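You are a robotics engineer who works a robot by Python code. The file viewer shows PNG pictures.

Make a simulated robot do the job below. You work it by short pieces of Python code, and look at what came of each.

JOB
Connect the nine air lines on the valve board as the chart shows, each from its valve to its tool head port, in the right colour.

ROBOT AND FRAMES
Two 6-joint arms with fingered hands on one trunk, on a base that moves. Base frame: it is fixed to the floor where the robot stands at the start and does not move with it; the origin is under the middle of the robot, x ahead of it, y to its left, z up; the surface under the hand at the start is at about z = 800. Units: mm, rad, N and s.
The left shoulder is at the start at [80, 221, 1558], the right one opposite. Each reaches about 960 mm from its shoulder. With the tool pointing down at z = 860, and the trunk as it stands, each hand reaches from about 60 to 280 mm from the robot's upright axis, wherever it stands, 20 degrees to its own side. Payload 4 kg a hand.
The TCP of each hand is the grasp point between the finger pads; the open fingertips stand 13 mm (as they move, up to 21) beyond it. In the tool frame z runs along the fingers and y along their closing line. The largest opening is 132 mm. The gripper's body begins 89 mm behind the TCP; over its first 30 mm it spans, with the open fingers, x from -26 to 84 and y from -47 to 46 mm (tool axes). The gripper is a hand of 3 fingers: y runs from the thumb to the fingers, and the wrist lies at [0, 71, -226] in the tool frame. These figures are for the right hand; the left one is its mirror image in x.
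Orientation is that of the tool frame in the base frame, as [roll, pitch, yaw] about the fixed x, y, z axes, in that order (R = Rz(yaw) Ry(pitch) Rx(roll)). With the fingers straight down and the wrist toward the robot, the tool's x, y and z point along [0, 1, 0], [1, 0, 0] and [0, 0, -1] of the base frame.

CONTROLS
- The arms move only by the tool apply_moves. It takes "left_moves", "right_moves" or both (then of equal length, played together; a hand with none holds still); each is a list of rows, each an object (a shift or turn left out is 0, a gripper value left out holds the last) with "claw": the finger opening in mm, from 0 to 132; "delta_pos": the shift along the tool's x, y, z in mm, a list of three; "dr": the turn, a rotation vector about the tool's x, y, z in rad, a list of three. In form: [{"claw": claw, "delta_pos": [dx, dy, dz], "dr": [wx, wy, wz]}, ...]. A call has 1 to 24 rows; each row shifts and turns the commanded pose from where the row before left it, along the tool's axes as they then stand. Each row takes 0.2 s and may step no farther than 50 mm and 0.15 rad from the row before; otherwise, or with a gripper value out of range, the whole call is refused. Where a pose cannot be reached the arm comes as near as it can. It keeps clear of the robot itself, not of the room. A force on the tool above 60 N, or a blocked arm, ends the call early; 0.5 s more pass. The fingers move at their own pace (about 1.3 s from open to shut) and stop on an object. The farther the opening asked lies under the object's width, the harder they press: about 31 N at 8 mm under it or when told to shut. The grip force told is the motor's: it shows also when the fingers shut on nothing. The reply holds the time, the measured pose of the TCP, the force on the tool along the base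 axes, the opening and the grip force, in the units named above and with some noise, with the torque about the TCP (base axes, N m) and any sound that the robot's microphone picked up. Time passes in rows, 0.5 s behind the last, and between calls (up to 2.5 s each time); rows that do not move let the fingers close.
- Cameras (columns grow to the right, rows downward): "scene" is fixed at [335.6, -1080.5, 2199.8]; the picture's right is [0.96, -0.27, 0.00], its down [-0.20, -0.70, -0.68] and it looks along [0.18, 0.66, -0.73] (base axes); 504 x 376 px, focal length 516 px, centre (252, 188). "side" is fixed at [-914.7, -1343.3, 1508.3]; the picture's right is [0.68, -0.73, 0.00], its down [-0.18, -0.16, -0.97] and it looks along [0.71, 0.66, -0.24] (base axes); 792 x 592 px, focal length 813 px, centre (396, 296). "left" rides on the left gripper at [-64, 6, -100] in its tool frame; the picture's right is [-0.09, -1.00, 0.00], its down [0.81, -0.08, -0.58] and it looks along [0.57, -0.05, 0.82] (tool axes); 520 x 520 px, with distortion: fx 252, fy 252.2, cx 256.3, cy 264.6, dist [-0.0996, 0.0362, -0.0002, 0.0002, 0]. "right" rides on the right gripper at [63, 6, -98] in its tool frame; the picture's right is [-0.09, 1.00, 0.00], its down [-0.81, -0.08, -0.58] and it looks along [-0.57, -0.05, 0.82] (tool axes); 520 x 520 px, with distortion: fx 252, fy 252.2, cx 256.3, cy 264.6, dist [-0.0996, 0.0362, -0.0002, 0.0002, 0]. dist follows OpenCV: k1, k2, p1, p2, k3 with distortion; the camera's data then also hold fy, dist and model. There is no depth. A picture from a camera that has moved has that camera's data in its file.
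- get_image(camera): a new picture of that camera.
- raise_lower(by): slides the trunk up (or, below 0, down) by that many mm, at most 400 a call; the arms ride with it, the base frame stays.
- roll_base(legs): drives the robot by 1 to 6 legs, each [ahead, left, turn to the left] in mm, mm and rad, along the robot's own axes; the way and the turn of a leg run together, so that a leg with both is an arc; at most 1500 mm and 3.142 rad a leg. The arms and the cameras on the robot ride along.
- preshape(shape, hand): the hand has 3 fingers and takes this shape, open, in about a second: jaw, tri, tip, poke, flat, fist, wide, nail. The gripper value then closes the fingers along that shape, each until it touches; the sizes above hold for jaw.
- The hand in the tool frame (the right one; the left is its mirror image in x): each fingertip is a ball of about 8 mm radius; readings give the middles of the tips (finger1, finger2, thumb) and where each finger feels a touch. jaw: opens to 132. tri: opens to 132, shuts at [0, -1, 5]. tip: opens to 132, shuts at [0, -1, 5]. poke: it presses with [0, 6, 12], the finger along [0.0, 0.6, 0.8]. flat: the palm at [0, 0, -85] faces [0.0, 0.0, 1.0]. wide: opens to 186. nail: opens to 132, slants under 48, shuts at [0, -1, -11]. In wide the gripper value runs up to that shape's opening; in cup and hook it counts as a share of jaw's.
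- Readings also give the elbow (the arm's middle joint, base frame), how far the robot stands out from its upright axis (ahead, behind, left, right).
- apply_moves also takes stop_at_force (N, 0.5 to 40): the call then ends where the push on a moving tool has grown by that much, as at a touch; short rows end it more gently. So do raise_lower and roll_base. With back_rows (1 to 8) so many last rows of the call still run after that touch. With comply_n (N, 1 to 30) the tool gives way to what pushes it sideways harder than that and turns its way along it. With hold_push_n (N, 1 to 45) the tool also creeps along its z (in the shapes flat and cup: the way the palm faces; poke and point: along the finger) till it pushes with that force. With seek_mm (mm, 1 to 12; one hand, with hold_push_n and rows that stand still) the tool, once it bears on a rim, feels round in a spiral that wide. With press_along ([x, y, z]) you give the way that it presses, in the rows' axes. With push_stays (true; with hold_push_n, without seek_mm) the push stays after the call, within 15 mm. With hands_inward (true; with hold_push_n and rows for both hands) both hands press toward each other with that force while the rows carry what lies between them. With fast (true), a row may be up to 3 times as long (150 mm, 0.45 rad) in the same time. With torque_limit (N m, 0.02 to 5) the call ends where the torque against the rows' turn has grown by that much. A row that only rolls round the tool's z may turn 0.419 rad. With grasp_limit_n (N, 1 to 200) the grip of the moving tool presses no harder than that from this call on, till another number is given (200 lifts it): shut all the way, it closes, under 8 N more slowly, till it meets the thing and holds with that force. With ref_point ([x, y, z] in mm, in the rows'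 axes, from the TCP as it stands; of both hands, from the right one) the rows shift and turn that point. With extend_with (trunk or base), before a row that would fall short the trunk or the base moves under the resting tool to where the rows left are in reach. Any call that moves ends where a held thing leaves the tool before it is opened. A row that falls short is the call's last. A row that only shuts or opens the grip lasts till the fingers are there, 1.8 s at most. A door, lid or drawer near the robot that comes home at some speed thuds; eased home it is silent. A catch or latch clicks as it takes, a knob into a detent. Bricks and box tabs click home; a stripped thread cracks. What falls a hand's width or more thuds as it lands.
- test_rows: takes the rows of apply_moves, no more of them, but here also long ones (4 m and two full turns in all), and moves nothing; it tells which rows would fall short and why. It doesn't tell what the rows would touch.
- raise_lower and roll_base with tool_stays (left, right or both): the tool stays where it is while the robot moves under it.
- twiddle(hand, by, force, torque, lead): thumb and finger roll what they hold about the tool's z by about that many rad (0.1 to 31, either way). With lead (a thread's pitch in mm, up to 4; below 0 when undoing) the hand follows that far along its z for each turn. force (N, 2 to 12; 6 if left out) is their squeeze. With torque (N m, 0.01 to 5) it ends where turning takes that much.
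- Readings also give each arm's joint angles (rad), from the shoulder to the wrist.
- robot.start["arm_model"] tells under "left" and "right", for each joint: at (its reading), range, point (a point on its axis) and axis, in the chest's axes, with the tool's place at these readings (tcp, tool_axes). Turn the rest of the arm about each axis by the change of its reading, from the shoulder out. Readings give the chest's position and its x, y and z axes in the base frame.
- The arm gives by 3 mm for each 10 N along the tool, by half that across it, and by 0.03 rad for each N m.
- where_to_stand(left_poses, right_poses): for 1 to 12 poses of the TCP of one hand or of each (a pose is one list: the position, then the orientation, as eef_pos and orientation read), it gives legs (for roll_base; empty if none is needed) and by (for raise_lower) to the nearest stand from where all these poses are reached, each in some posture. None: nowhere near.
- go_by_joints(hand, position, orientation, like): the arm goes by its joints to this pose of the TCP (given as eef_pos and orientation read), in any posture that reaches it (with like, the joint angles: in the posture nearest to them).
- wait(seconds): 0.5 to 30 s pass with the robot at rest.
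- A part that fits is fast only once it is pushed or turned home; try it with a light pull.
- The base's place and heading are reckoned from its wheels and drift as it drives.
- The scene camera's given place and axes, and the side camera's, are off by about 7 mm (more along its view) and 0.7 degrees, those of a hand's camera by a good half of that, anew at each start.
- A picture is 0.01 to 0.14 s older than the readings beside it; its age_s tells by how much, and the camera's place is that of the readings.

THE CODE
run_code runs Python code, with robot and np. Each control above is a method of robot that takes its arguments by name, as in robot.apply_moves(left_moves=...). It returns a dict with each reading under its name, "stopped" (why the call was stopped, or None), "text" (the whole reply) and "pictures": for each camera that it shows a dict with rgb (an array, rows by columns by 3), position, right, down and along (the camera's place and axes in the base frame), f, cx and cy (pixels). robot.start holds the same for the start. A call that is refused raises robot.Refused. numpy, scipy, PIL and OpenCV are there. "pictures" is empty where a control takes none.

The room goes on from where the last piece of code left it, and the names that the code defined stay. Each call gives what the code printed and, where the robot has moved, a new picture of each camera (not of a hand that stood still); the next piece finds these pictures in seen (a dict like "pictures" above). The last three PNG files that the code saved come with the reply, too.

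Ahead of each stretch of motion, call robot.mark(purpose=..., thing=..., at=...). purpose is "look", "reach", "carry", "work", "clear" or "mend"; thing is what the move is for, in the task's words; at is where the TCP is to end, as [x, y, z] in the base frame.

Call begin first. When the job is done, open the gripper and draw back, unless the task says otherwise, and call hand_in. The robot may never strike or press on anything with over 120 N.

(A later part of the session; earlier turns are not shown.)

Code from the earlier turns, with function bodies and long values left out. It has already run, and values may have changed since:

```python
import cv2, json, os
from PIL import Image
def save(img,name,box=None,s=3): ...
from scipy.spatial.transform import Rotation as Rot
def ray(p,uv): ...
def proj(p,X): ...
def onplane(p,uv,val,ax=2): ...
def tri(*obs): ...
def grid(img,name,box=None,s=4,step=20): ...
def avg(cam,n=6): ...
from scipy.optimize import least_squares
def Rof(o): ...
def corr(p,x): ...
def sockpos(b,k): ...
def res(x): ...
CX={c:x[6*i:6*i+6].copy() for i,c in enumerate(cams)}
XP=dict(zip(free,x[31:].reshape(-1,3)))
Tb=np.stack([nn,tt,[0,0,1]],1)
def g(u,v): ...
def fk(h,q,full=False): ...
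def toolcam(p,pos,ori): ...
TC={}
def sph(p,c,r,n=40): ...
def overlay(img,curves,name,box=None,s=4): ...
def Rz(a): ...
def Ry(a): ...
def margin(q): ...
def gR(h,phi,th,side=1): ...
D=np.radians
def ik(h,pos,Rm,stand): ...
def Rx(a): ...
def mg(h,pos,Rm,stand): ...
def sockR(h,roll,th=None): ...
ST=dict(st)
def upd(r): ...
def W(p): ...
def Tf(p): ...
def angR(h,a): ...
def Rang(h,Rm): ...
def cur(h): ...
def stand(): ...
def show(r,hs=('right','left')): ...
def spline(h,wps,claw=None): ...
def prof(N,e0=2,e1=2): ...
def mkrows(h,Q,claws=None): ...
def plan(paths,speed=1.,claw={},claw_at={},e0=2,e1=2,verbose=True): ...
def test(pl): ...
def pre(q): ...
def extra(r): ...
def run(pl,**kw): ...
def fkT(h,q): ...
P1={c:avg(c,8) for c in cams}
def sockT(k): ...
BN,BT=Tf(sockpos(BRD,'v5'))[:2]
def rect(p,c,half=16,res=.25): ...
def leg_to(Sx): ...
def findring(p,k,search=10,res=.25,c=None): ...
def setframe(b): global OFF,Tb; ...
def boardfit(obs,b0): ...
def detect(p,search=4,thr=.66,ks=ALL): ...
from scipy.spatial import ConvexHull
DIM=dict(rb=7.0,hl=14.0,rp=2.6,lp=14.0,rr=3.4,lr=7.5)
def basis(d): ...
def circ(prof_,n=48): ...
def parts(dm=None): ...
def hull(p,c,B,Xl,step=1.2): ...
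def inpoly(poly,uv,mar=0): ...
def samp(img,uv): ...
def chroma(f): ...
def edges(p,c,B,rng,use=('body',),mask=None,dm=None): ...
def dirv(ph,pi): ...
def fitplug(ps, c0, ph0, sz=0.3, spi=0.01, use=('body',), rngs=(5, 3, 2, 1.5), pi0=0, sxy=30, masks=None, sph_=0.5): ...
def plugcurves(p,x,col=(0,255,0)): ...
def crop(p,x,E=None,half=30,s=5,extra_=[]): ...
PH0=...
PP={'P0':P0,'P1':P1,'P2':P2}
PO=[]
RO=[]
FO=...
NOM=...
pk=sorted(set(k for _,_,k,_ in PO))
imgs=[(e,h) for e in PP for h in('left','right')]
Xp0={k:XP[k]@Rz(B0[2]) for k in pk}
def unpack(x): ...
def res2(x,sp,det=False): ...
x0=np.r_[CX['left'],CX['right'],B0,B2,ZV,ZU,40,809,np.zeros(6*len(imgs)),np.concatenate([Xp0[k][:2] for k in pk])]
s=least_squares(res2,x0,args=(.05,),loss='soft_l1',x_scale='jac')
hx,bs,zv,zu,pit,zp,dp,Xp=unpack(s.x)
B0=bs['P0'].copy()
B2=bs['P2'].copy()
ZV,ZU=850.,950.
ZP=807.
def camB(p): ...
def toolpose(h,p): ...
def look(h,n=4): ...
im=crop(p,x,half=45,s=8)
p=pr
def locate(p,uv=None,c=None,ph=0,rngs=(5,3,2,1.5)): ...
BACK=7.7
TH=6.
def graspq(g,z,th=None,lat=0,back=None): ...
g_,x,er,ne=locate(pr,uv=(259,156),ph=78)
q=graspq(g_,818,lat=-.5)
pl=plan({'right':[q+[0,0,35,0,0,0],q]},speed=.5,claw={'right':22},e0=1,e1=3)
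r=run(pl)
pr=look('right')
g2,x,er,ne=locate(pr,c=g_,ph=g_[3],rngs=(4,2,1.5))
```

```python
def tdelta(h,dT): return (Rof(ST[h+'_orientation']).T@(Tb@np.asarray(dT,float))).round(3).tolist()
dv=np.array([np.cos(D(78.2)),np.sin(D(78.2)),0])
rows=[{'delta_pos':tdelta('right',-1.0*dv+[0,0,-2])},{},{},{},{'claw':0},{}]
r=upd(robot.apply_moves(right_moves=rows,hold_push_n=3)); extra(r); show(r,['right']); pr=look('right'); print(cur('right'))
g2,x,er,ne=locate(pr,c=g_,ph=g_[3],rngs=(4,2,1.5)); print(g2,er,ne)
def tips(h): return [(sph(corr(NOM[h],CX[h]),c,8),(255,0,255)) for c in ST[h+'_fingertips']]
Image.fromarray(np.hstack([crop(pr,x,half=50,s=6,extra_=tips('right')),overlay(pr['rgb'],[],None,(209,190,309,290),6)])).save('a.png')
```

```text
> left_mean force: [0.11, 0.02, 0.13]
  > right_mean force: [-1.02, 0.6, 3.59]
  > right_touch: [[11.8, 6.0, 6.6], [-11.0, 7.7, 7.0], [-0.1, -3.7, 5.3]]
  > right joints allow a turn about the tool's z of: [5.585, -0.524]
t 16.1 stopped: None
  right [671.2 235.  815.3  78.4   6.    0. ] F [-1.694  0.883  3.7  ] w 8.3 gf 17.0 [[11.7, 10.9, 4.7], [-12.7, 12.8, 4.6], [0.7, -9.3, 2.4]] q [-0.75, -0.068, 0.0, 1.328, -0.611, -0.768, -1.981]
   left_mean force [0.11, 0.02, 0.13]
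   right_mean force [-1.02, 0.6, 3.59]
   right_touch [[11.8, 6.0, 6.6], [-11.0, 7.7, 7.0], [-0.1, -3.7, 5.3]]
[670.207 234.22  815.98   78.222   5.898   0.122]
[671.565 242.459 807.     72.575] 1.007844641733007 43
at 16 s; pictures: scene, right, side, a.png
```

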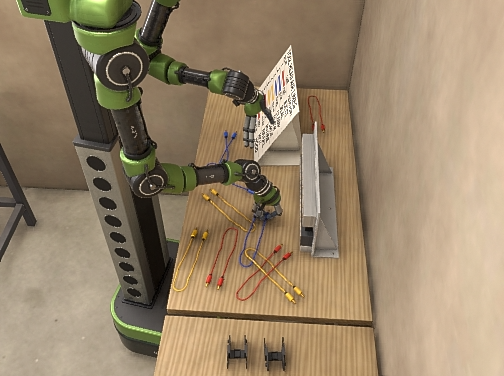

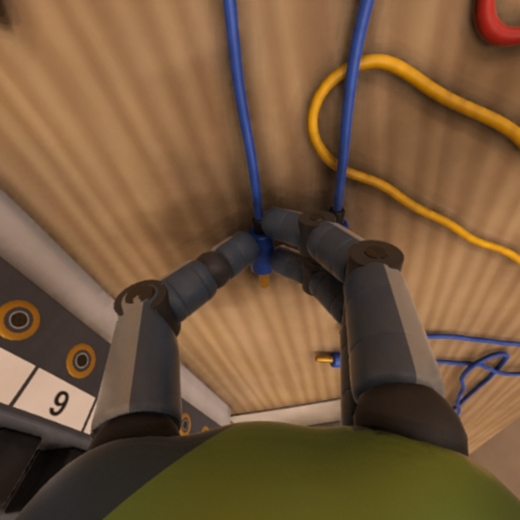

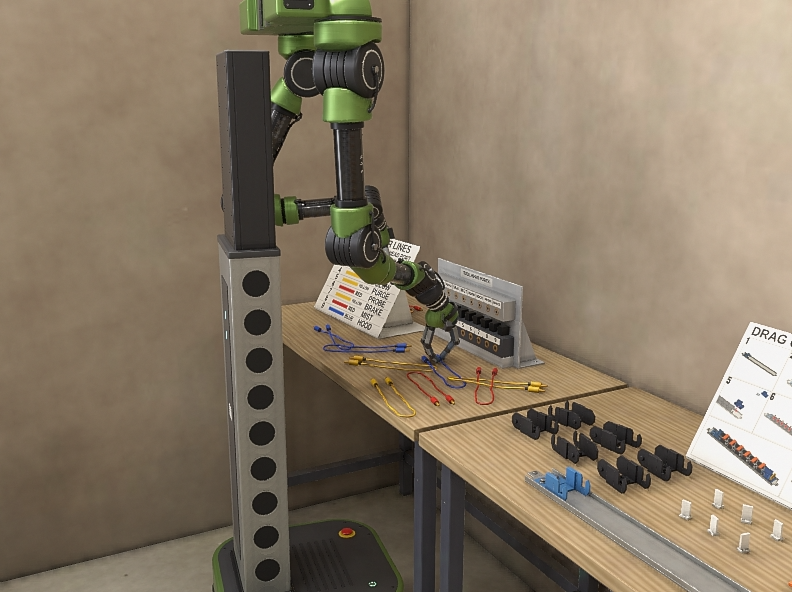

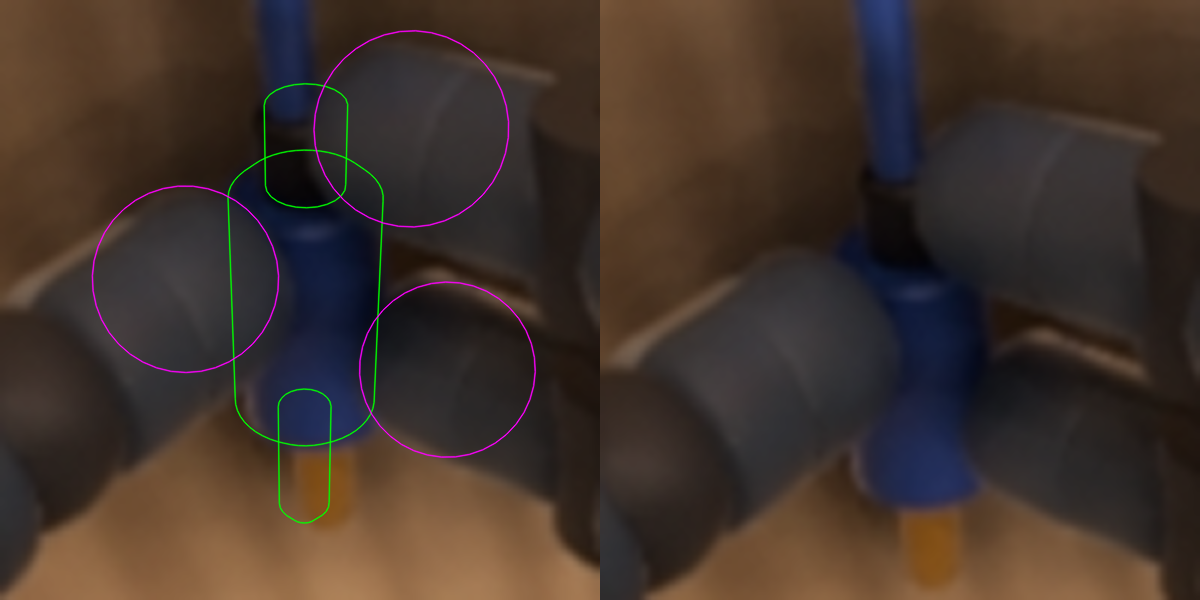

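```python
robot.mark(purpose='mend',thing='blue air line plug',at=W([670.2,234.2,813]).tolist())
Rn=Tb@angR('right',[78.2,3.5,-1.]); dr=Rot.from_matrix(Rof(ST['right_orientation']).T@Rn).as_rotvec()
rows=[{'claw':20},{'dr':dr.tolist(),'delta_pos':tdelta('right',.3*dv)},{},{},{},{},{}]
r=upd(robot.apply_moves(right_moves=rows,hold_push_n=5)); extra(r); show(r,['right']); pr=look('right'); print(cur('right'))
g2,x,er,ne=locate(pr,c=g_,ph=g_[3],rngs=(4,2,1.5)); print(g2,er,ne)
def intool(h,X): return Rof(ST[h+'_orientation']).T@(np.array(X)-ST[h+'_eef_pos'])
print(intool('right',x[:3]))
Image.fromarray(np.hstack([crop(pr,x,half=50,s=5,extra_=tips('right')),overlay(pr['rgb'],[],None,(209,190,309,290),5)])).save('a.png')
```

```text
> left_mean force: [0.35, -0.01, -0.14]
  > right_mean force: [0.59, -0.45, 1.39]
  > right_touch: [[16.1, 17.0, 14.3], -, -]
  > right joints allow a turn about the tool's z of: [5.411, -0.524]
t 18.0 stopped: None
  right [670.8 235.2 815.2  78.2   3.8  -1. ] F [0.781 0.49  2.   ] w 19.7 gf 0.1 [[12.0, 18.0, 4.7], [-11.7, 17.2, 5.1], [-0.1, -20.0, 4.0]] q [-0.778, -0.061, 0.0, 1.318, -0.661, -0.799, -1.948]
   left_mean force [0.35, -0.01, -0.14]
   right_mean force [0.59, -0.45, 1.39]
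   right_touch [[16.1, 17.0, 14.3], None, None]
[670.721 234.374 816.485  78.18    3.787  -0.931]
[673.945 242.854 807.007  74.596] 0.6423386370563468 84
[-8.314 -1.264 10.071]
at 18 s; pictures: scene, right, side, a.png
```

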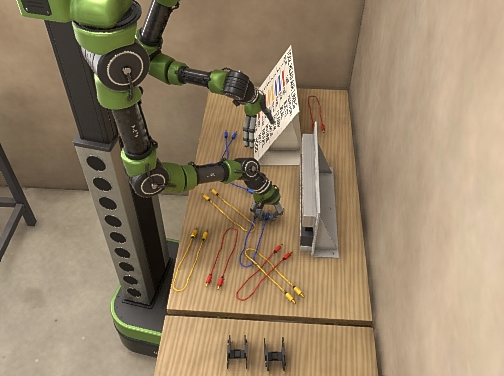

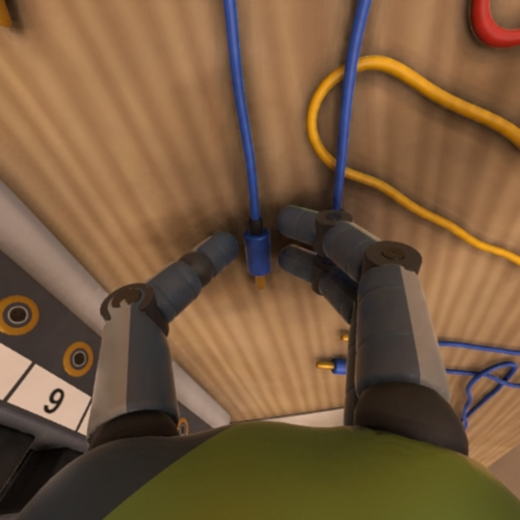

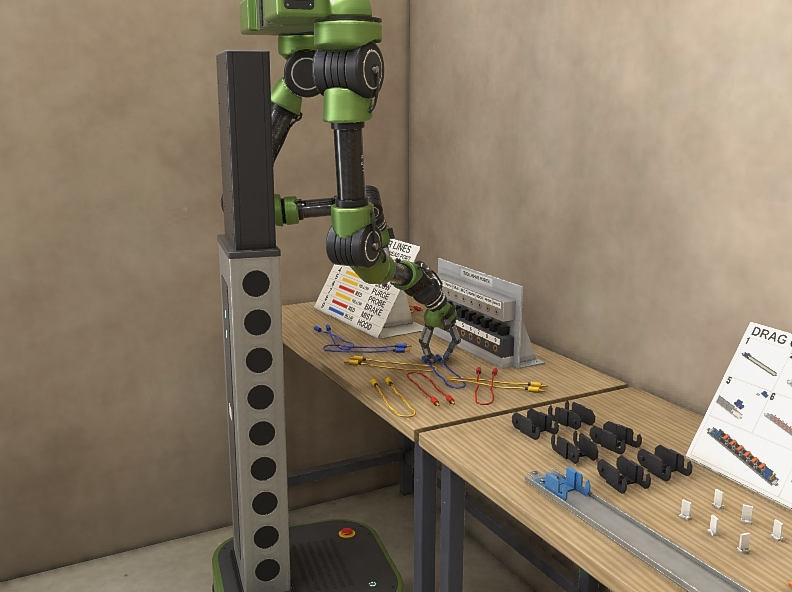

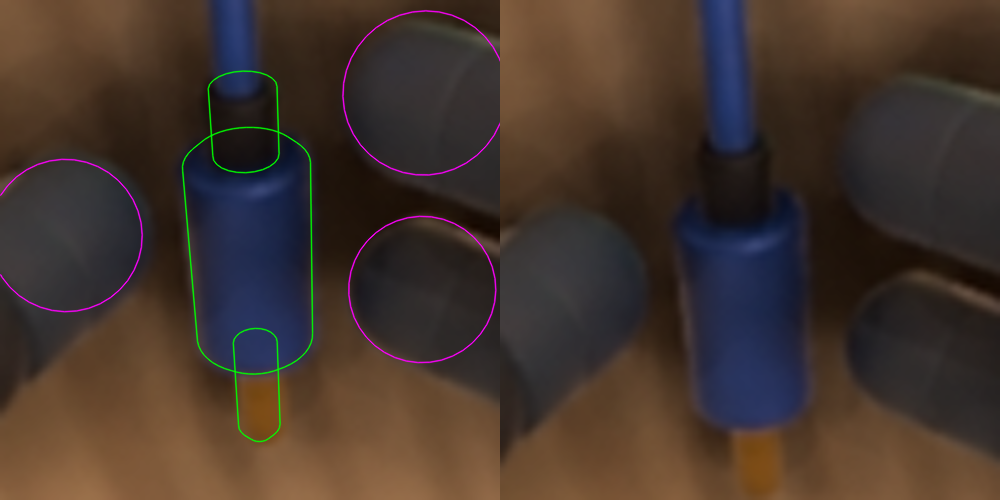

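```python
r=upd(robot.apply_moves(right_moves=[{'delta_pos':tdelta('right',[.8,0,-2.0])},{},{}])); extra(r); show(r,['right'])
r=upd(robot.apply_moves(right_moves=[{'claw':0},{}])); extra(r); show(r,['right']); pr=look('right'); print(cur('right'))
Image.fromarray(overlay(pr['rgb'],[],None,(209,190,309,290),5)).save('a.png')
```

```text
> left_mean force: [-0.06, -0.18, 0.19]
  > right_mean force: [-0.95, 0.16, 6.47]
  > right_touch: [[16.0, 17.3, 13.5], -, -]
  > right joints allow a turn about the tool's z of: [5.411, -0.524]
t 18.7 stopped: None
  right [670.6 235.3 815.   78.4   3.6  -0.8] F [-0.565 -0.201  5.7  ] w 19.7 gf 0.1 [[12.0, 18.0, 4.7], [-11.7, 17.2, 5.1], [-0.1, -20.0, 4.0]] q [-0.778, -0.058, 0.0, 1.312, -0.661, -0.799, -1.95]
   left_mean force [-0.06, -0.18, 0.19]
   right_mean force [-0.95, 0.16, 6.47]
   right_touch [[16.0, 17.3, 13.5], None, None]
  > left_mean force: [-0.11, -0.21, -0.11]
  > right_mean force: [-1.96, 1.11, 6.69]
  > right_touch: [[11.4, 5.3, 6.4], [-11.1, 7.5, 7.2], [0.1, -5.8, 5.7]]
  > right joints allow a turn about the tool's z of: [5.411, -0.524]
t 20.0 stopped: None
  right [671.6 235.2 814.2  78.2   3.8  -1. ] F [-1.95   1.004  4.3  ] w 7.9 gf 30.7 [[11.9, 10.7, 5.0], [-12.6, 12.1, 5.0], [0.3, -9.9, 3.0]] q [-0.778, -0.058, 0.0, 1.312, -0.661, -0.798, -1.944]
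   left_mean force [-0.11, -0.21, -0.11]
   right_mean force [-1.96, 1.11, 6.69]
   right_touch [[11.4, 5.3, 6.4], [-11.1, 7.5, 7.2], [0.1, -5.8, 5.7]]
[670.631 234.937 816.023  78.146   3.823  -0.89 ]
at 20 s; pictures: scene, right, side, a.png
```

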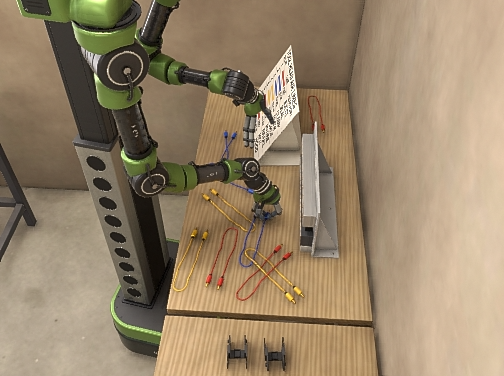

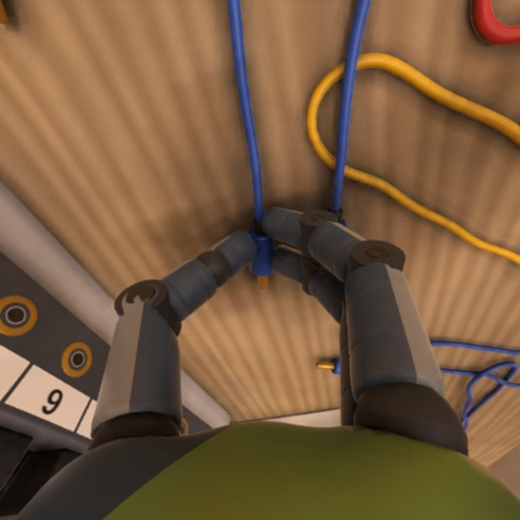

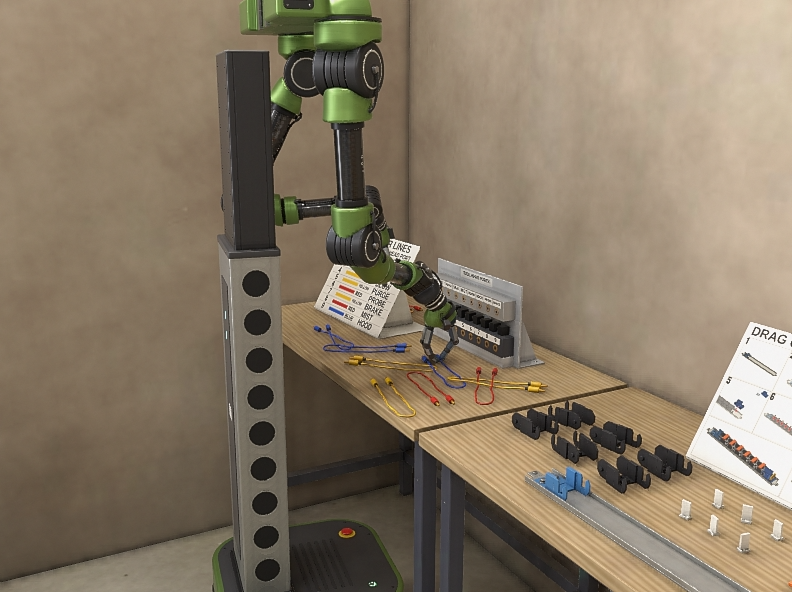

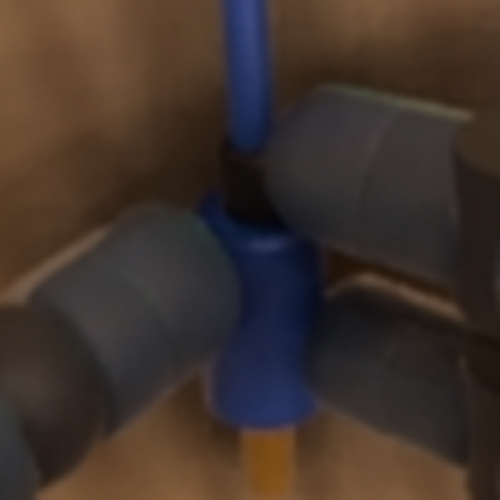

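```python
def preq(k,stand_=25,rho=0,th=5.5,ph=3):
    s=sockT(k); return np.array([s[0]-36-stand_,s[1],s[2]+8,ph,th,rho])
q=preq('v9'); c=cur('right')
robot.mark(purpose='carry',thing='blue air line plug to valve 9',at=W(q[:3]+[40,0,0]).tolist())
pl=plan({'right':[c+[0,0,22,-1,0,0],np.r_[690,175,868,40,5,0],q]},speed=.8,e0=3,e1=3)
r=run(pl); show(r,['right']); pr=look('right'); print(cur('right'),q)
print({k:(v[2][1:].round(1).tolist(),round(v[1],2)) for k,v in detect(pr,5,.5).items()})
save(pr['rgb'],'a.png',(130,170,400,440),4)
```

```text
right rows 15 margins [1.02, 1.02, 1.05, 0.98, 0.92, 0.85, 0.79, 0.73, 0.68, 0.62, 0.57, 0.52, 0.48, 0.46, 0.45]
  > right joints allow a turn about the tool's z of: [5.236, -0.873]
  > stopped in row 7 (right hand): the held thing left the tool; the commanded pose is now the measured one
t 21.9 stopped: stopped in row 7 (right hand): the held thing left the tool; the commanded pose is now the measured one
  right [681.  204.  860.9  58.4   4.5  -0.4] F [ 0.383 -0.182 -0.1  ] w 0.0 gf 19.6 [[12.5, 6.4, 4.7], [-11.5, 6.4, 5.1], [-0.2, -6.0, 4.2]] q [-0.735, -0.086, 0.0, 1.484, -0.679, -1.086, -1.768]
[679.654 203.93  860.479  58.347   4.488  -0.444] [721.916 132.092 858.      3.      5.5     0.   ]
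{'v3': ([-0.0, 1.5], np.float64(0.6)), 'v4': ([0.4, 1.2], np.float64(0.72)), 'v5': ([0.5, 1.1], np.float64(0.79)), 'v6': ([0.6, 0.7], np.float64(0.77)), 'v8': ([0.8, 0.7], np.float64(0.88)), 'v9': ([1.0, 0.6], np.float64(0.9))}
at 22 s; pictures: scene, right, side, a.png
```

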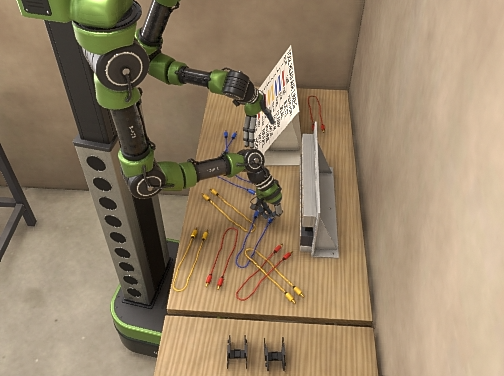

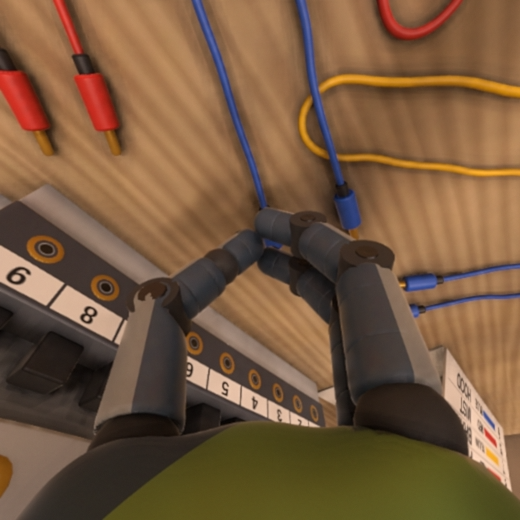

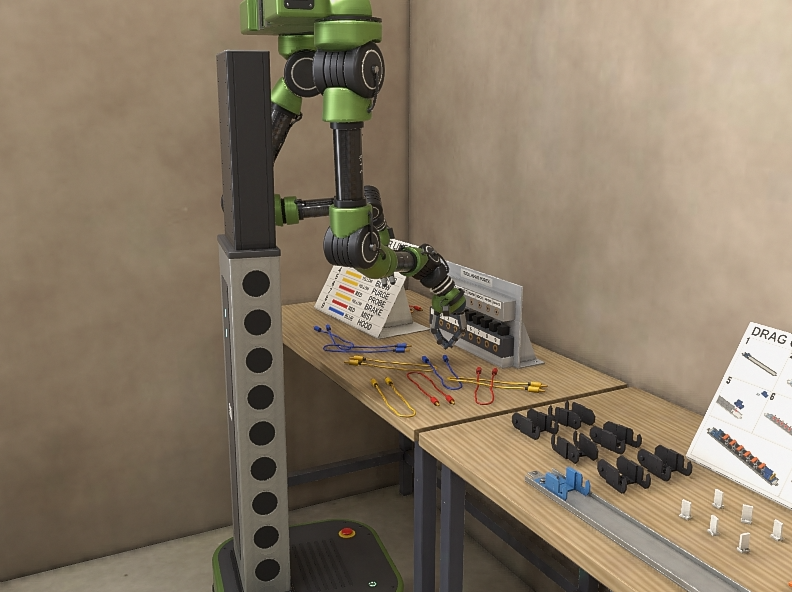

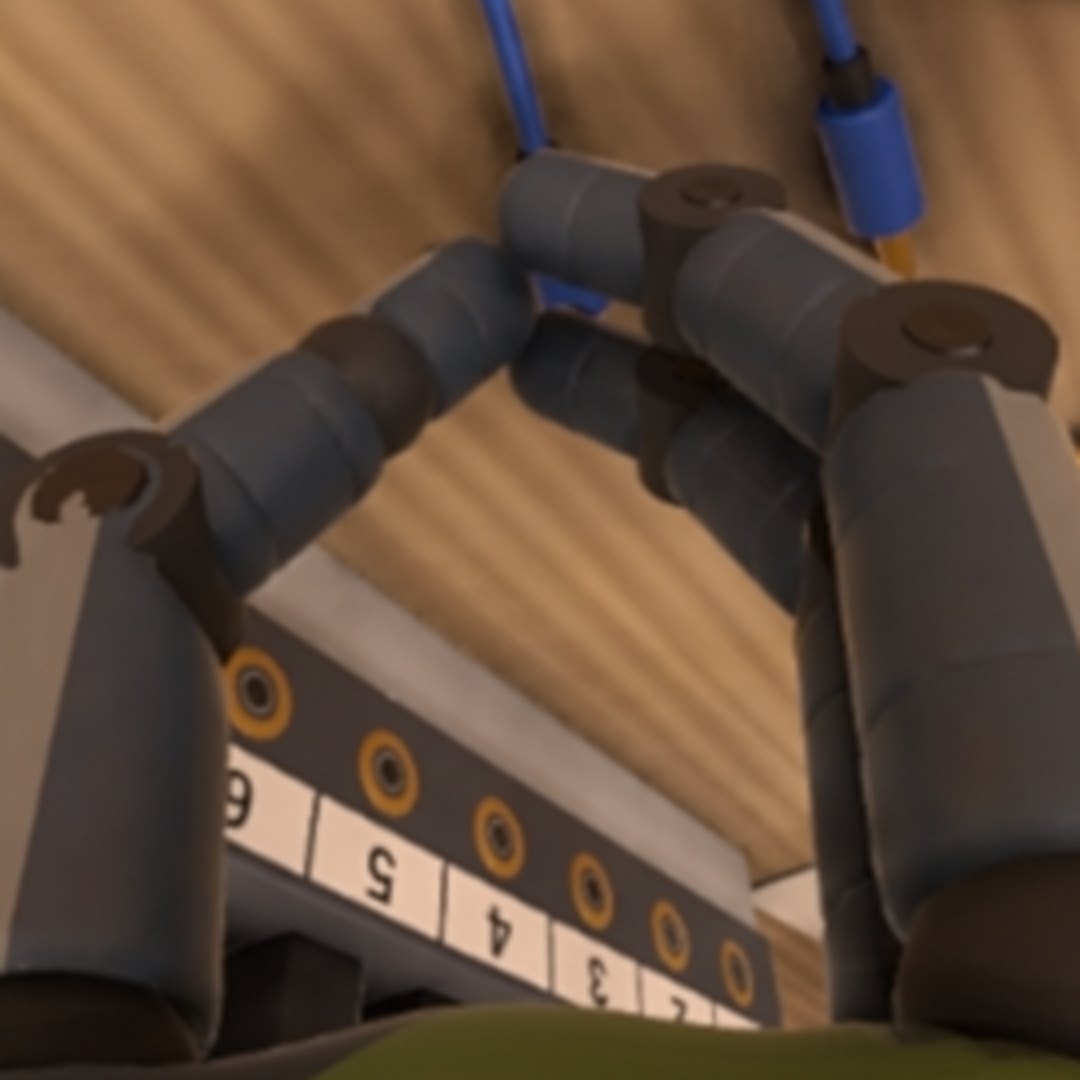

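```python
P3=pr
q=np.array([671,233,850,77,3,0.])
robot.mark(purpose='mend',thing='blue air line plug',at=W(q[:3]).tolist())
r=upd(robot.preshape(shape='nail',hand='right')); extra(r); show(r,['right']); look('right',1)
pl=plan({'right':[q]},speed=.35,claw={'right':24},e0=1,e1=2)
r=run(pl); show(r,['right']); pr=look('right'); print(cur('right'),q)
overlay(pr['rgb'],tips('right'),'a.png',(90,120,460,350),3.5);
```

```text
t 22.8 stopped: None
  right [680.9 203.9 860.9  58.5   4.6  -0.4] F [-0.182 -0.383 -0.7  ] w 131.9 gf 0.1 [[12.1, 66.8, 7.9], [-11.9, 69.7, 6.9], [0.8, -71.2, 6.3]] q [-0.733, -0.087, 0.0, 1.485, -0.677, -1.084, -1.77]
right rows 9 margins [0.94, 0.96, 0.98, 1.01, 1.03, 1.04, 1.0, 0.98, 0.97]
  > right joints allow a turn about the tool's z of: [5.411, -0.524]
t 25.0 stopped: None
  right [673.7 234.4 850.6  76.9   3.   -0.3] F [ 0.869  0.84  -0.4  ] w 24.3 gf 0.0 [[12.3, 18.7, -10.9], [-11.9, 19.4, -11.0], [0.1, -19.8, -12.4]] q [-0.777, -0.082, 0.0, 1.452, -0.604, -0.916, -2.026]
[671.883 232.589 850.107  76.829   3.048  -0.174] [671. 233. 850.  77.   3.   0.]
at 25 s; pictures: scene, right, side, a.png
```

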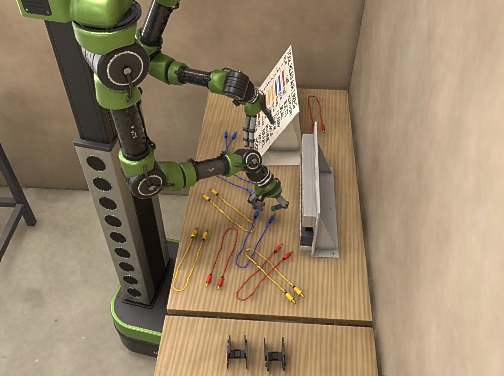

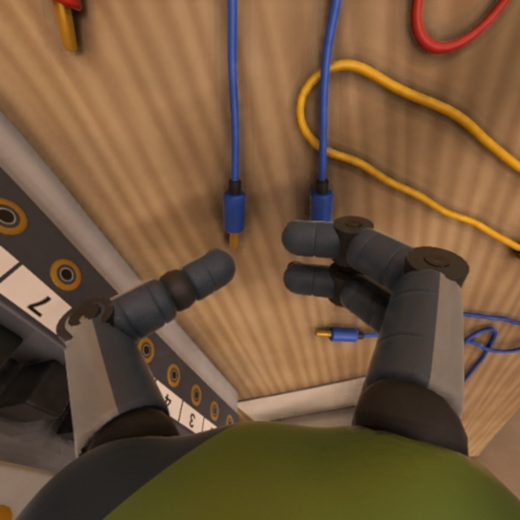

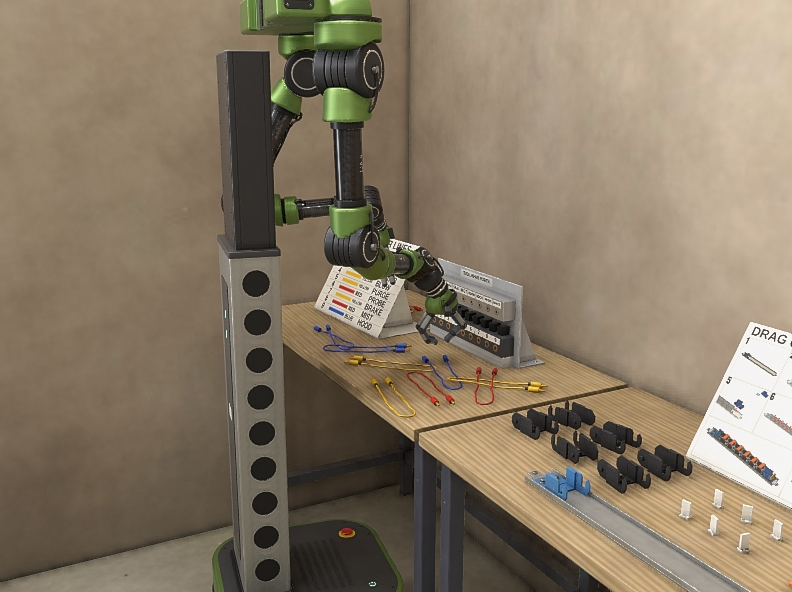

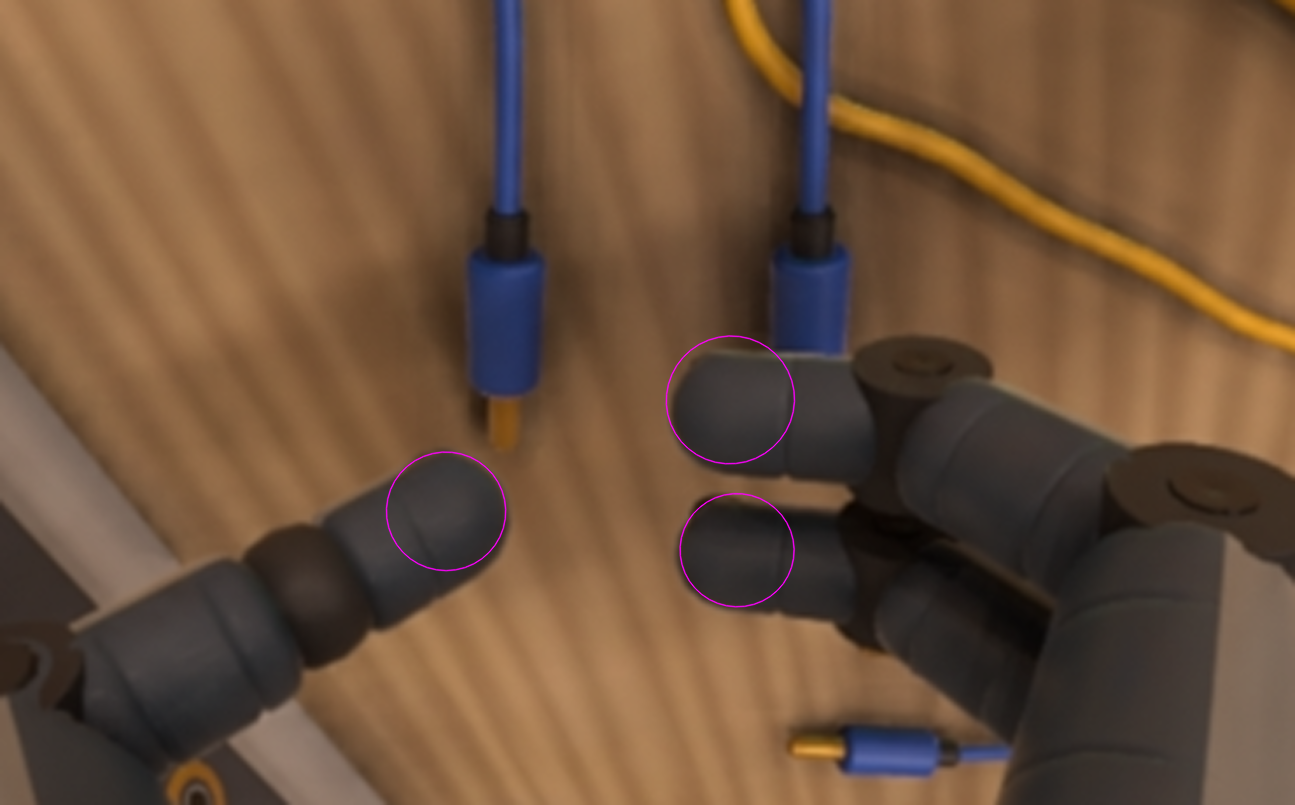

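```python
tc=corr(NOM['right'],CX['right'])
def gg(x,y): return (90+(x+.5)/3.5-.5,120+(y+.5)/3.5-.5)
for nm,uv,x_ in[('f1 dip',gg(922,356),20.5),('f1 pip',gg(1215,488),23),('f2 dip',gg(895,520),-3.5),('th dip',gg(308,597),0),('th pip',(84,320),12)]: print(nm,onplane(tc,uv,x_,0))
g_,x,er,ne=locate(pr,uv=(234.5,211),ph=76); print(g_,er,ne,intool('right',x[:3]))
Image.fromarray(crop(pr,x,half=40,s=5)).save('a.png')
```

```text
f1 dip [ 20.5    39.515 -19.257]
f1 pip [ 23.     53.749 -51.325]
f2 dip [ -3.5    39.093 -18.055]
th dip [  0.    -35.17  -28.085]
th pip [ 12.    -57.819 -54.239]
[687.02  228.577 807.     66.518] 0.137079306821061 76 [  2.751 -15.522  43.07 ]
at 25 s; pictures: a.png
```

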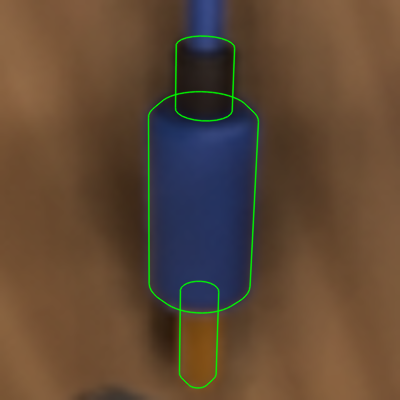

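```python
q=graspq(g_,803.5,th=2,back=8.3)
pl=plan({'right':[q+[0,0,18,0,0,0],q]},speed=.4,e0=1,e1=3)
r=run(pl); show(r,['right']); pr=look('right'); print(cur('right'),q)
g2,x,er,ne=locate(pr,c=g_,ph=g_[3],rngs=(4,2,1.5)); print(g2,er,ne,intool('right',x[:3]))
im1=crop(pr,x,half=50,s=5,extra_=tips('right'))
r=upd(robot.apply_moves(right_moves=[{}]*5,hold_push_n=3)); extra(r); show(r,['right'])
r=upd(robot.apply_moves(right_moves=[{'claw':0},{},{}],hold_push_n=3,grasp_limit_n=6)); extra(r); show(r,['right']); pr=look('right'); print(cur('right'))
Image.fromarray(np.hstack([im1,overlay(pr['rgb'],[],None,(209,220,309,320),5)])).save('a.png')
```

```text
right rows 7 margins [1.0, 1.05, 1.03, 0.98, 0.92, 0.88, 0.86]
  > right joints allow a turn about the tool's z of: [5.236, -0.698]
t 26.8 stopped: None
  right [685.2 221.3 803.2  66.9   2.    0.2] F [-0.444  0.054 -0.3  ] w 24.2 gf 0.1 [[12.3, 18.7, -10.9], [-11.8, 19.3, -9.9], [0.3, -21.0, -12.9]] q [-0.759, 0.014, 0.0, 1.203, -0.724, -0.906, -1.768]
[683.752 221.18  802.167  66.833   2.013   0.065] [683.713 220.965 803.5    66.518   2.      0.   ]
[686.667 227.5   807.003  66.323] 0.4159973702133566 95 [-7.123 -0.189 -4.589]
  > left_mean force: [-0.02, 0.0, -0.32]
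  > right_mean force: [0.19, -0.04, -0.14]
  > right_touch: [-, -, [4.9, -19.8, -2.4]]
  > right joints allow a turn about the tool's z of: [5.236, -0.698]
t 28.2 stopped: None
  right [683.6 222.7 799.1  66.9   2.    0.1] F [0.035 1.392 0.3  ] w 24.2 gf 0.1 [[12.3, 18.7, -10.9], [-11.8, 19.3, -9.9], [0.3, -21.0, -12.9]] q [-0.759, 0.021, 0.0, 1.178, -0.733, -0.892, -1.752]
   left_mean force [-0.02, 0.0, -0.32]
   right_mean force [0.19, -0.04, -0.14]
   right_touch [None, None, [4.9, -19.8, -2.4]]
  > left_mean force: [0.17, 0.05, 0.36]
  > right_mean force: [0.14, 0.4, 2.45]
  > right_touch: [[12.2, 5.4, -9.7], [-11.2, 5.9, -10.3], [0.3, -7.0, -8.3]]
  > right joints allow a turn about the tool's z of: [5.236, -0.698]
t 29.9 stopped: None
  right [683.9 222.6 798.7  66.9   2.    0.1] F [ 1.25  -0.829  4.6  ] w 8.2 gf 6.0 [[11.4, 10.9, -11.5], [-11.6, 12.0, -11.3], [0.4, -12.5, -11.5]] q [-0.759, 0.023, 0.0, 1.175, -0.735, -0.89, -1.751]
   left_mean force [0.17, 0.05, 0.36]
   right_mean force [0.14, 0.4, 2.45]
   right_touch [[12.2, 5.4, -9.7], [-11.2, 5.9, -10.3], [0.3, -7.0, -8.3]]
[684.317 221.399 798.125  66.838   2.067   0.106]
at 30 s; pictures: scene, right, side, a.png
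```

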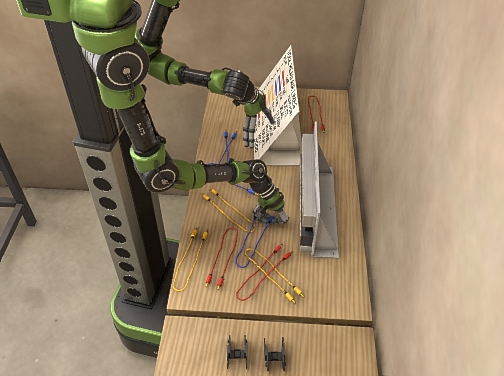

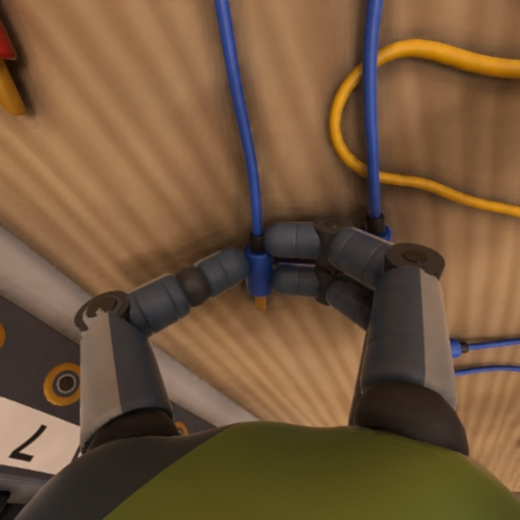

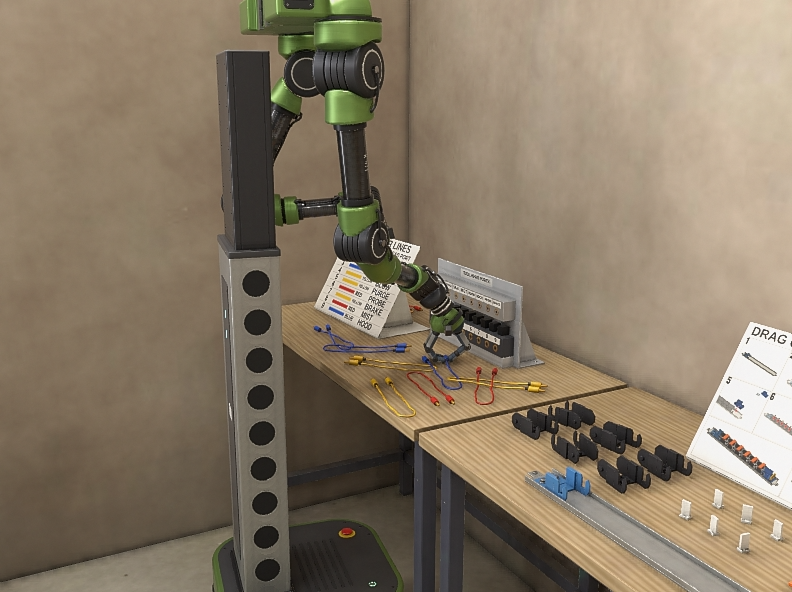

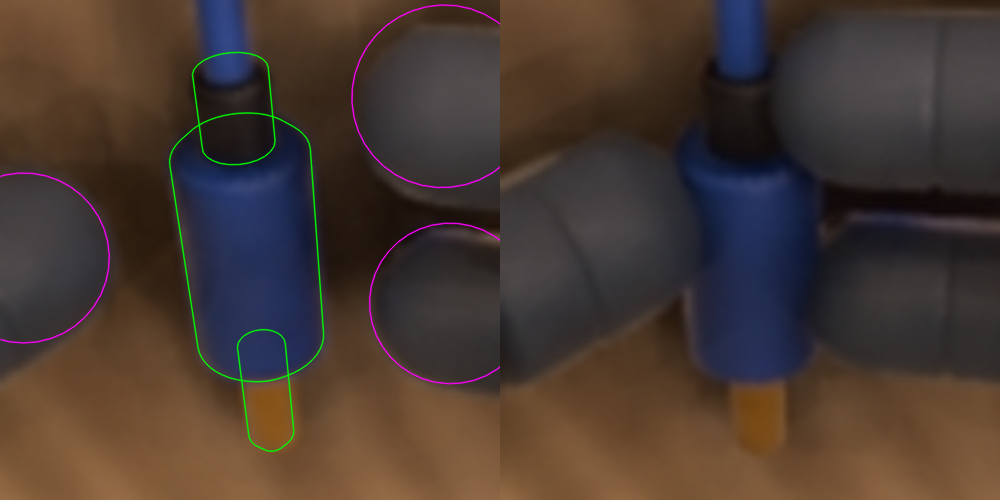

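```python
robot.mark(purpose='carry',thing='blue air line plug to valve 9',at=W([762,132,842]).tolist())
rows=[{'delta_pos':tdelta('right',[0,0,dz])} for dz in(4,8,10,10)]
r=upd(robot.apply_moves(right_moves=rows)); extra(r); show(r,['right']); pr=look('right'); print(cur('right'))
Image.fromarray(overlay(pr['rgb'],[],None,(209,220,309,320),5)).save('a.png')
```

```text
> right_touch: [[11.7, 4.1, -9.2], [-11.6, 5.8, -8.9], [-0.3, -6.0, -10.5]]
  > right joints allow a turn about the tool's z of: [5.236, -0.698]
t 31.1 stopped: None
  right [684.5 223.8 829.9  66.9   2.    0.1] F [ 0.208 -0.881  0.1  ] w 7.7 gf 6.4 [[11.4, 10.9, -11.5], [-12.1, 12.1, -9.7], [0.4, -12.5, -11.5]] q [-0.763, -0.019, 0.0, 1.321, -0.684, -0.97, -1.833]
   right_touch [[11.7, 4.1, -9.2], [-11.6, 5.8, -8.9], [-0.3, -6.0, -10.5]]
[683.186 222.287 827.992  66.851   2.048   0.218]
at 31 s; pictures: scene, right, side, a.png
```

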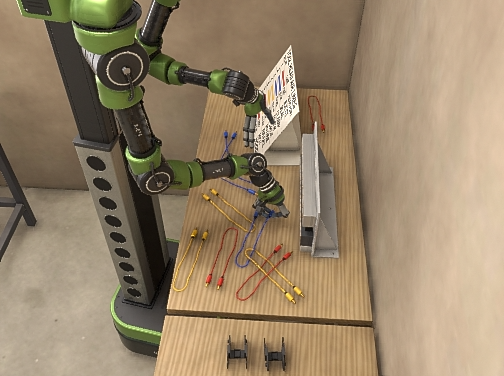

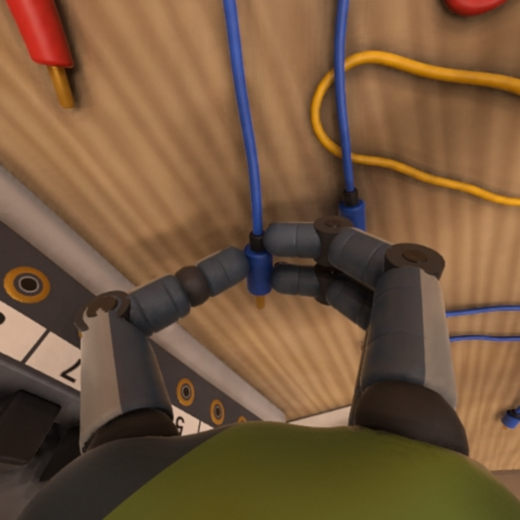

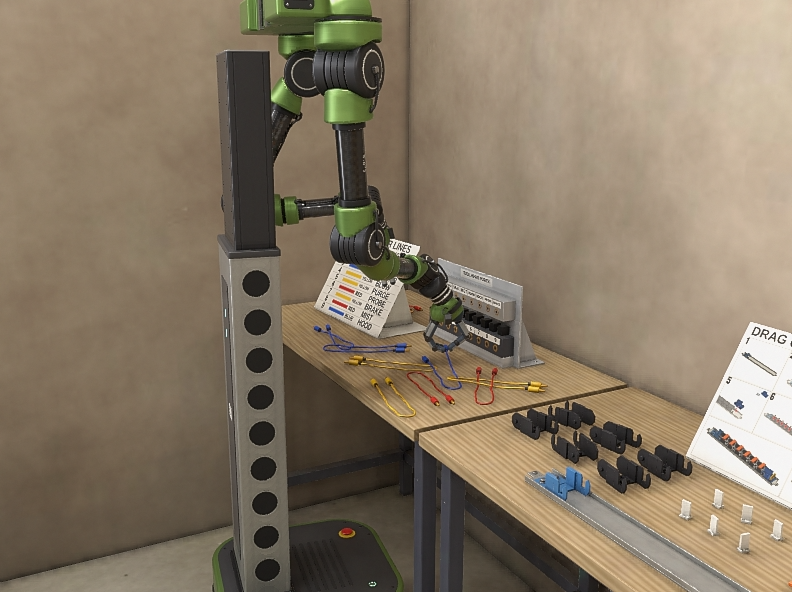

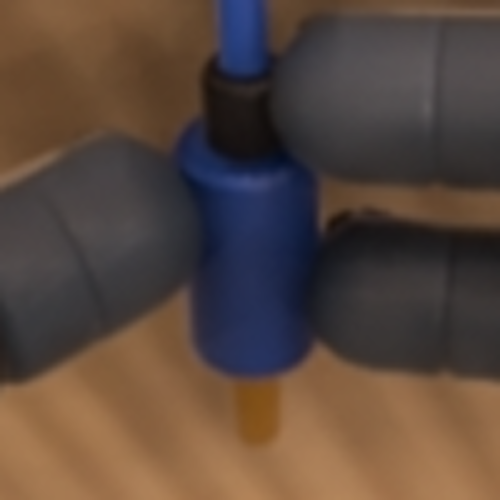

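```python
H0=pr
def preq(k,stand_=20,rho=0,th=3.5,ph=3):
    s=sockT(k); return np.array([s[0]-36-stand_,s[1],s[2]-8,ph,th,rho])
q=preq('v9'); c=cur('right')
pl=plan({'right':[np.r_[700,172,844,32,3,0],q]},speed=.75,e0=2,e1=3)
r=run(pl); show(r,['right']); pr=look('right'); print(cur('right'),q)
print({k:(v[2][1:].round(1).tolist(),round(v[1],2)) for k,v in detect(pr,5,.5).items()})
Image.fromarray(np.hstack([overlay(H0['rgb'],[],None,(209,220,309,380),5),overlay(pr['rgb'],[],None,(209,220,309,380),5)])).save('a.png')
```

```text
right rows 13 margins [0.98, 0.98, 0.91, 0.85, 0.79, 0.73, 0.68, 0.63, 0.58, 0.54, 0.51, 0.49, 0.48]
  > right_touch: [[12.1, 5.4, -9.9], [-10.4, 5.6, -9.2], [0.4, -7.0, -11.3]]
  > right joints allow a turn about the tool's z of: [4.363, -1.571]
t 34.1 stopped: None
  right [729.8 133.7 843.1   2.9   3.3  -0.2] F [0.398 0.672 0.2  ] w 8.5 gf 6.5 [[11.4, 10.9, -11.5], [-12.6, 12.3, -11.2], [0.4, -12.5, -11.5]] q [-0.555, 0.159, 0.0, 1.152, -0.675, -1.536, -1.114]
   right_touch [[12.1, 5.4, -9.9], [-10.4, 5.6, -9.2], [0.4, -7.0, -11.3]]
[728.905 132.533 842.792   2.984   3.281  -0.235] [726.916 132.092 842.      3.      3.5     0.   ]
{'v8': ([0.2, 0.3], np.float64(0.86)), 'v9': ([0.4, 0.4], np.float64(0.86))}
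at 34 s; pictures: scene, right, side, a.png
```

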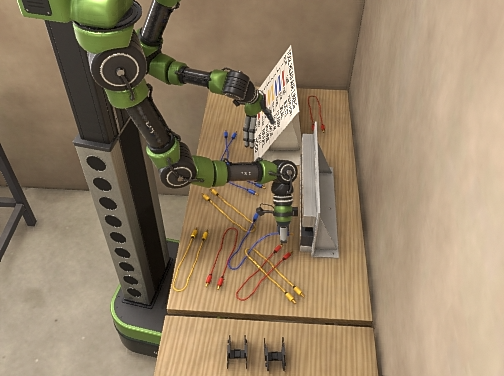

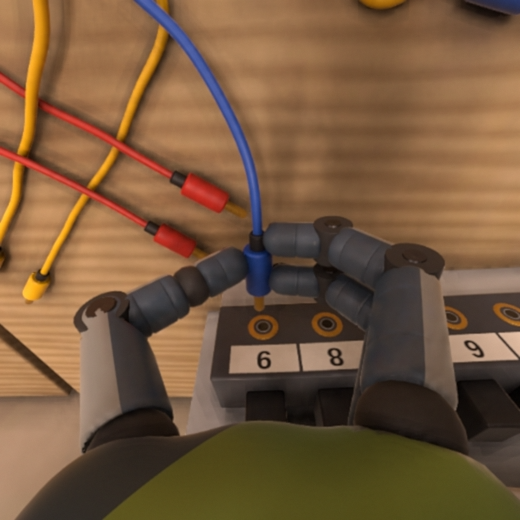

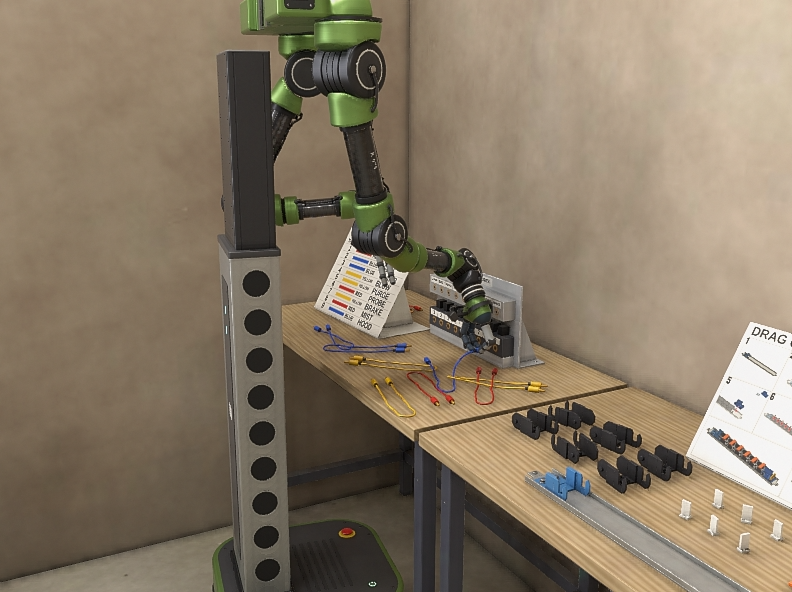

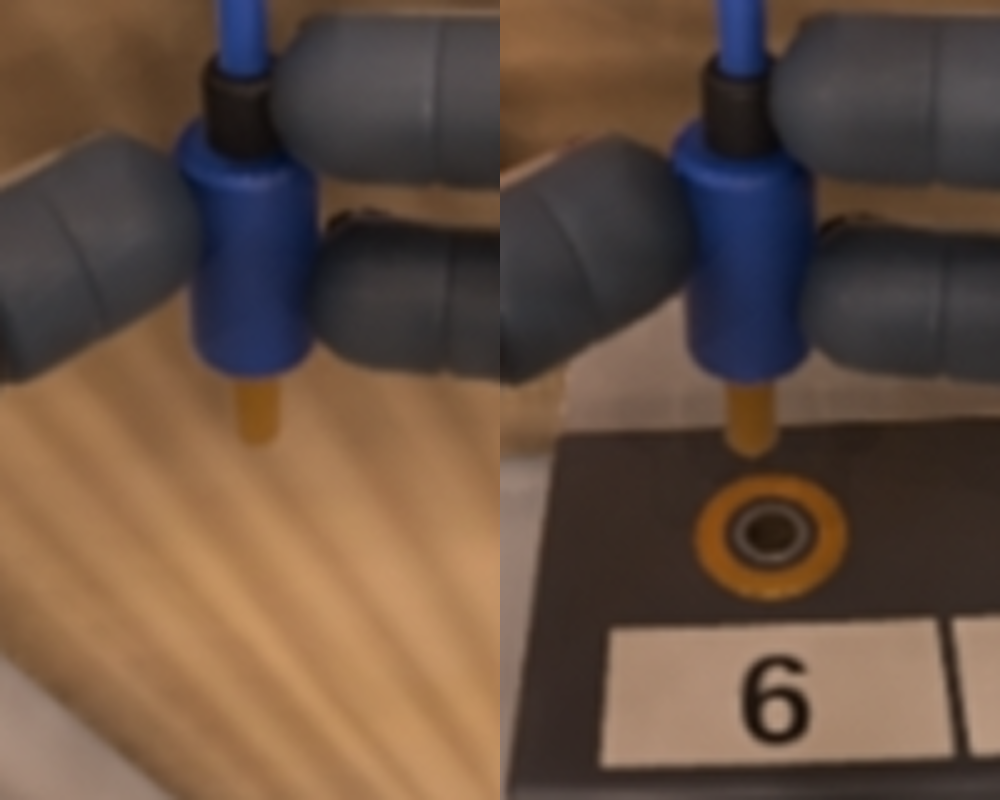

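```python
def parts(dm=None):
    m=dm or DIM; rb,hl=m['rb'],m['hl']
    return {'body':circ([(-hl,rb-1.1),(-hl+1.1,rb),(hl-1.1,rb),(hl,rb-1.1)]),'pin':circ([(hl,m['rp']),(hl+m['lp']-2.5,m['rp']),(hl+m['lp'],1.0)],24),'rel':circ([(-hl,m['rr']),(-hl-m['lr'],m['rr'])],24)}
def fmask(h):
    tc=corr(NOM[h],CX[h]); polys=[]
    for c in ST[h+'_fingertips']:
        c=np.array(c); c2=c+[0,np.sign(c[1])*18,-10]
        uv=np.vstack([sph(tc,c,8.6),sph(tc,c2,8.6)]); polys.append(uv[ConvexHull(uv).vertices])
    return lambda uv: np.any([inpoly(po,uv,1.) for po in polys],0)
def handcam(h,p):
    # the picture, with the camera given in a frame like the table's with the hand upright: x along the plug, z up
    G=gR(h,0,0); tc=corr(NOM[h],CX[h]); q=dict(tc); q['rgb']=p['rgb']
    for k in('position','right','down','along'): q[k]=G@tc[k]
    return q
HG={}
def inhand(h,p,prior=None,sz=.5,spi=.03):
    q=handcam(h,p); pr_=HG[h] if prior is None else prior
    x,er,E=fitplug(q,pr_[:3],pr_[3],sz=sz,spi=spi,use=('body','pin'),rngs=(4,2.5,1.5,1.5),pi0=pr_[4],sxy=3,masks=[fmask(h)],sph_=.1)
    pts=[(e,(255,255,0)) for e in E[0][3]]
    return x,er,q,pts
HG['right']=np.array([7.3,0,8.5,D(-2),D(-2)])
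ims=[]
for p in(H0,pr):
    x,er,qc,pts=inhand('right',p); print(x[:3],np.degrees(x[3:]),er,len(pts),'tip',x[:3]+28*dirv(*x[3:])); ims.append(crop(qc,x,half=48,s=7,extra_=pts))
Image.fromarray(np.hstack(ims)).save('a.png')
Image.fromarray(cv2.resize(np.hstack([rect(pr,sockT(k),14,.1)[0] for k in('v9','v8','v6','v5')]),None,fx=1,fy=1)).save('b.png')
```

```text
[ 7.926 -0.704  6.408] [-3.668 -0.445] 0.35099515004499443 63 tip [35.868 -2.496  6.19 ]
[ 7.88  -1.025  6.985] [-4.81   1.706] 0.23356341070773276 67 tip [35.769 -3.372  7.819]
at 34 s; pictures: a.png, b.png
```

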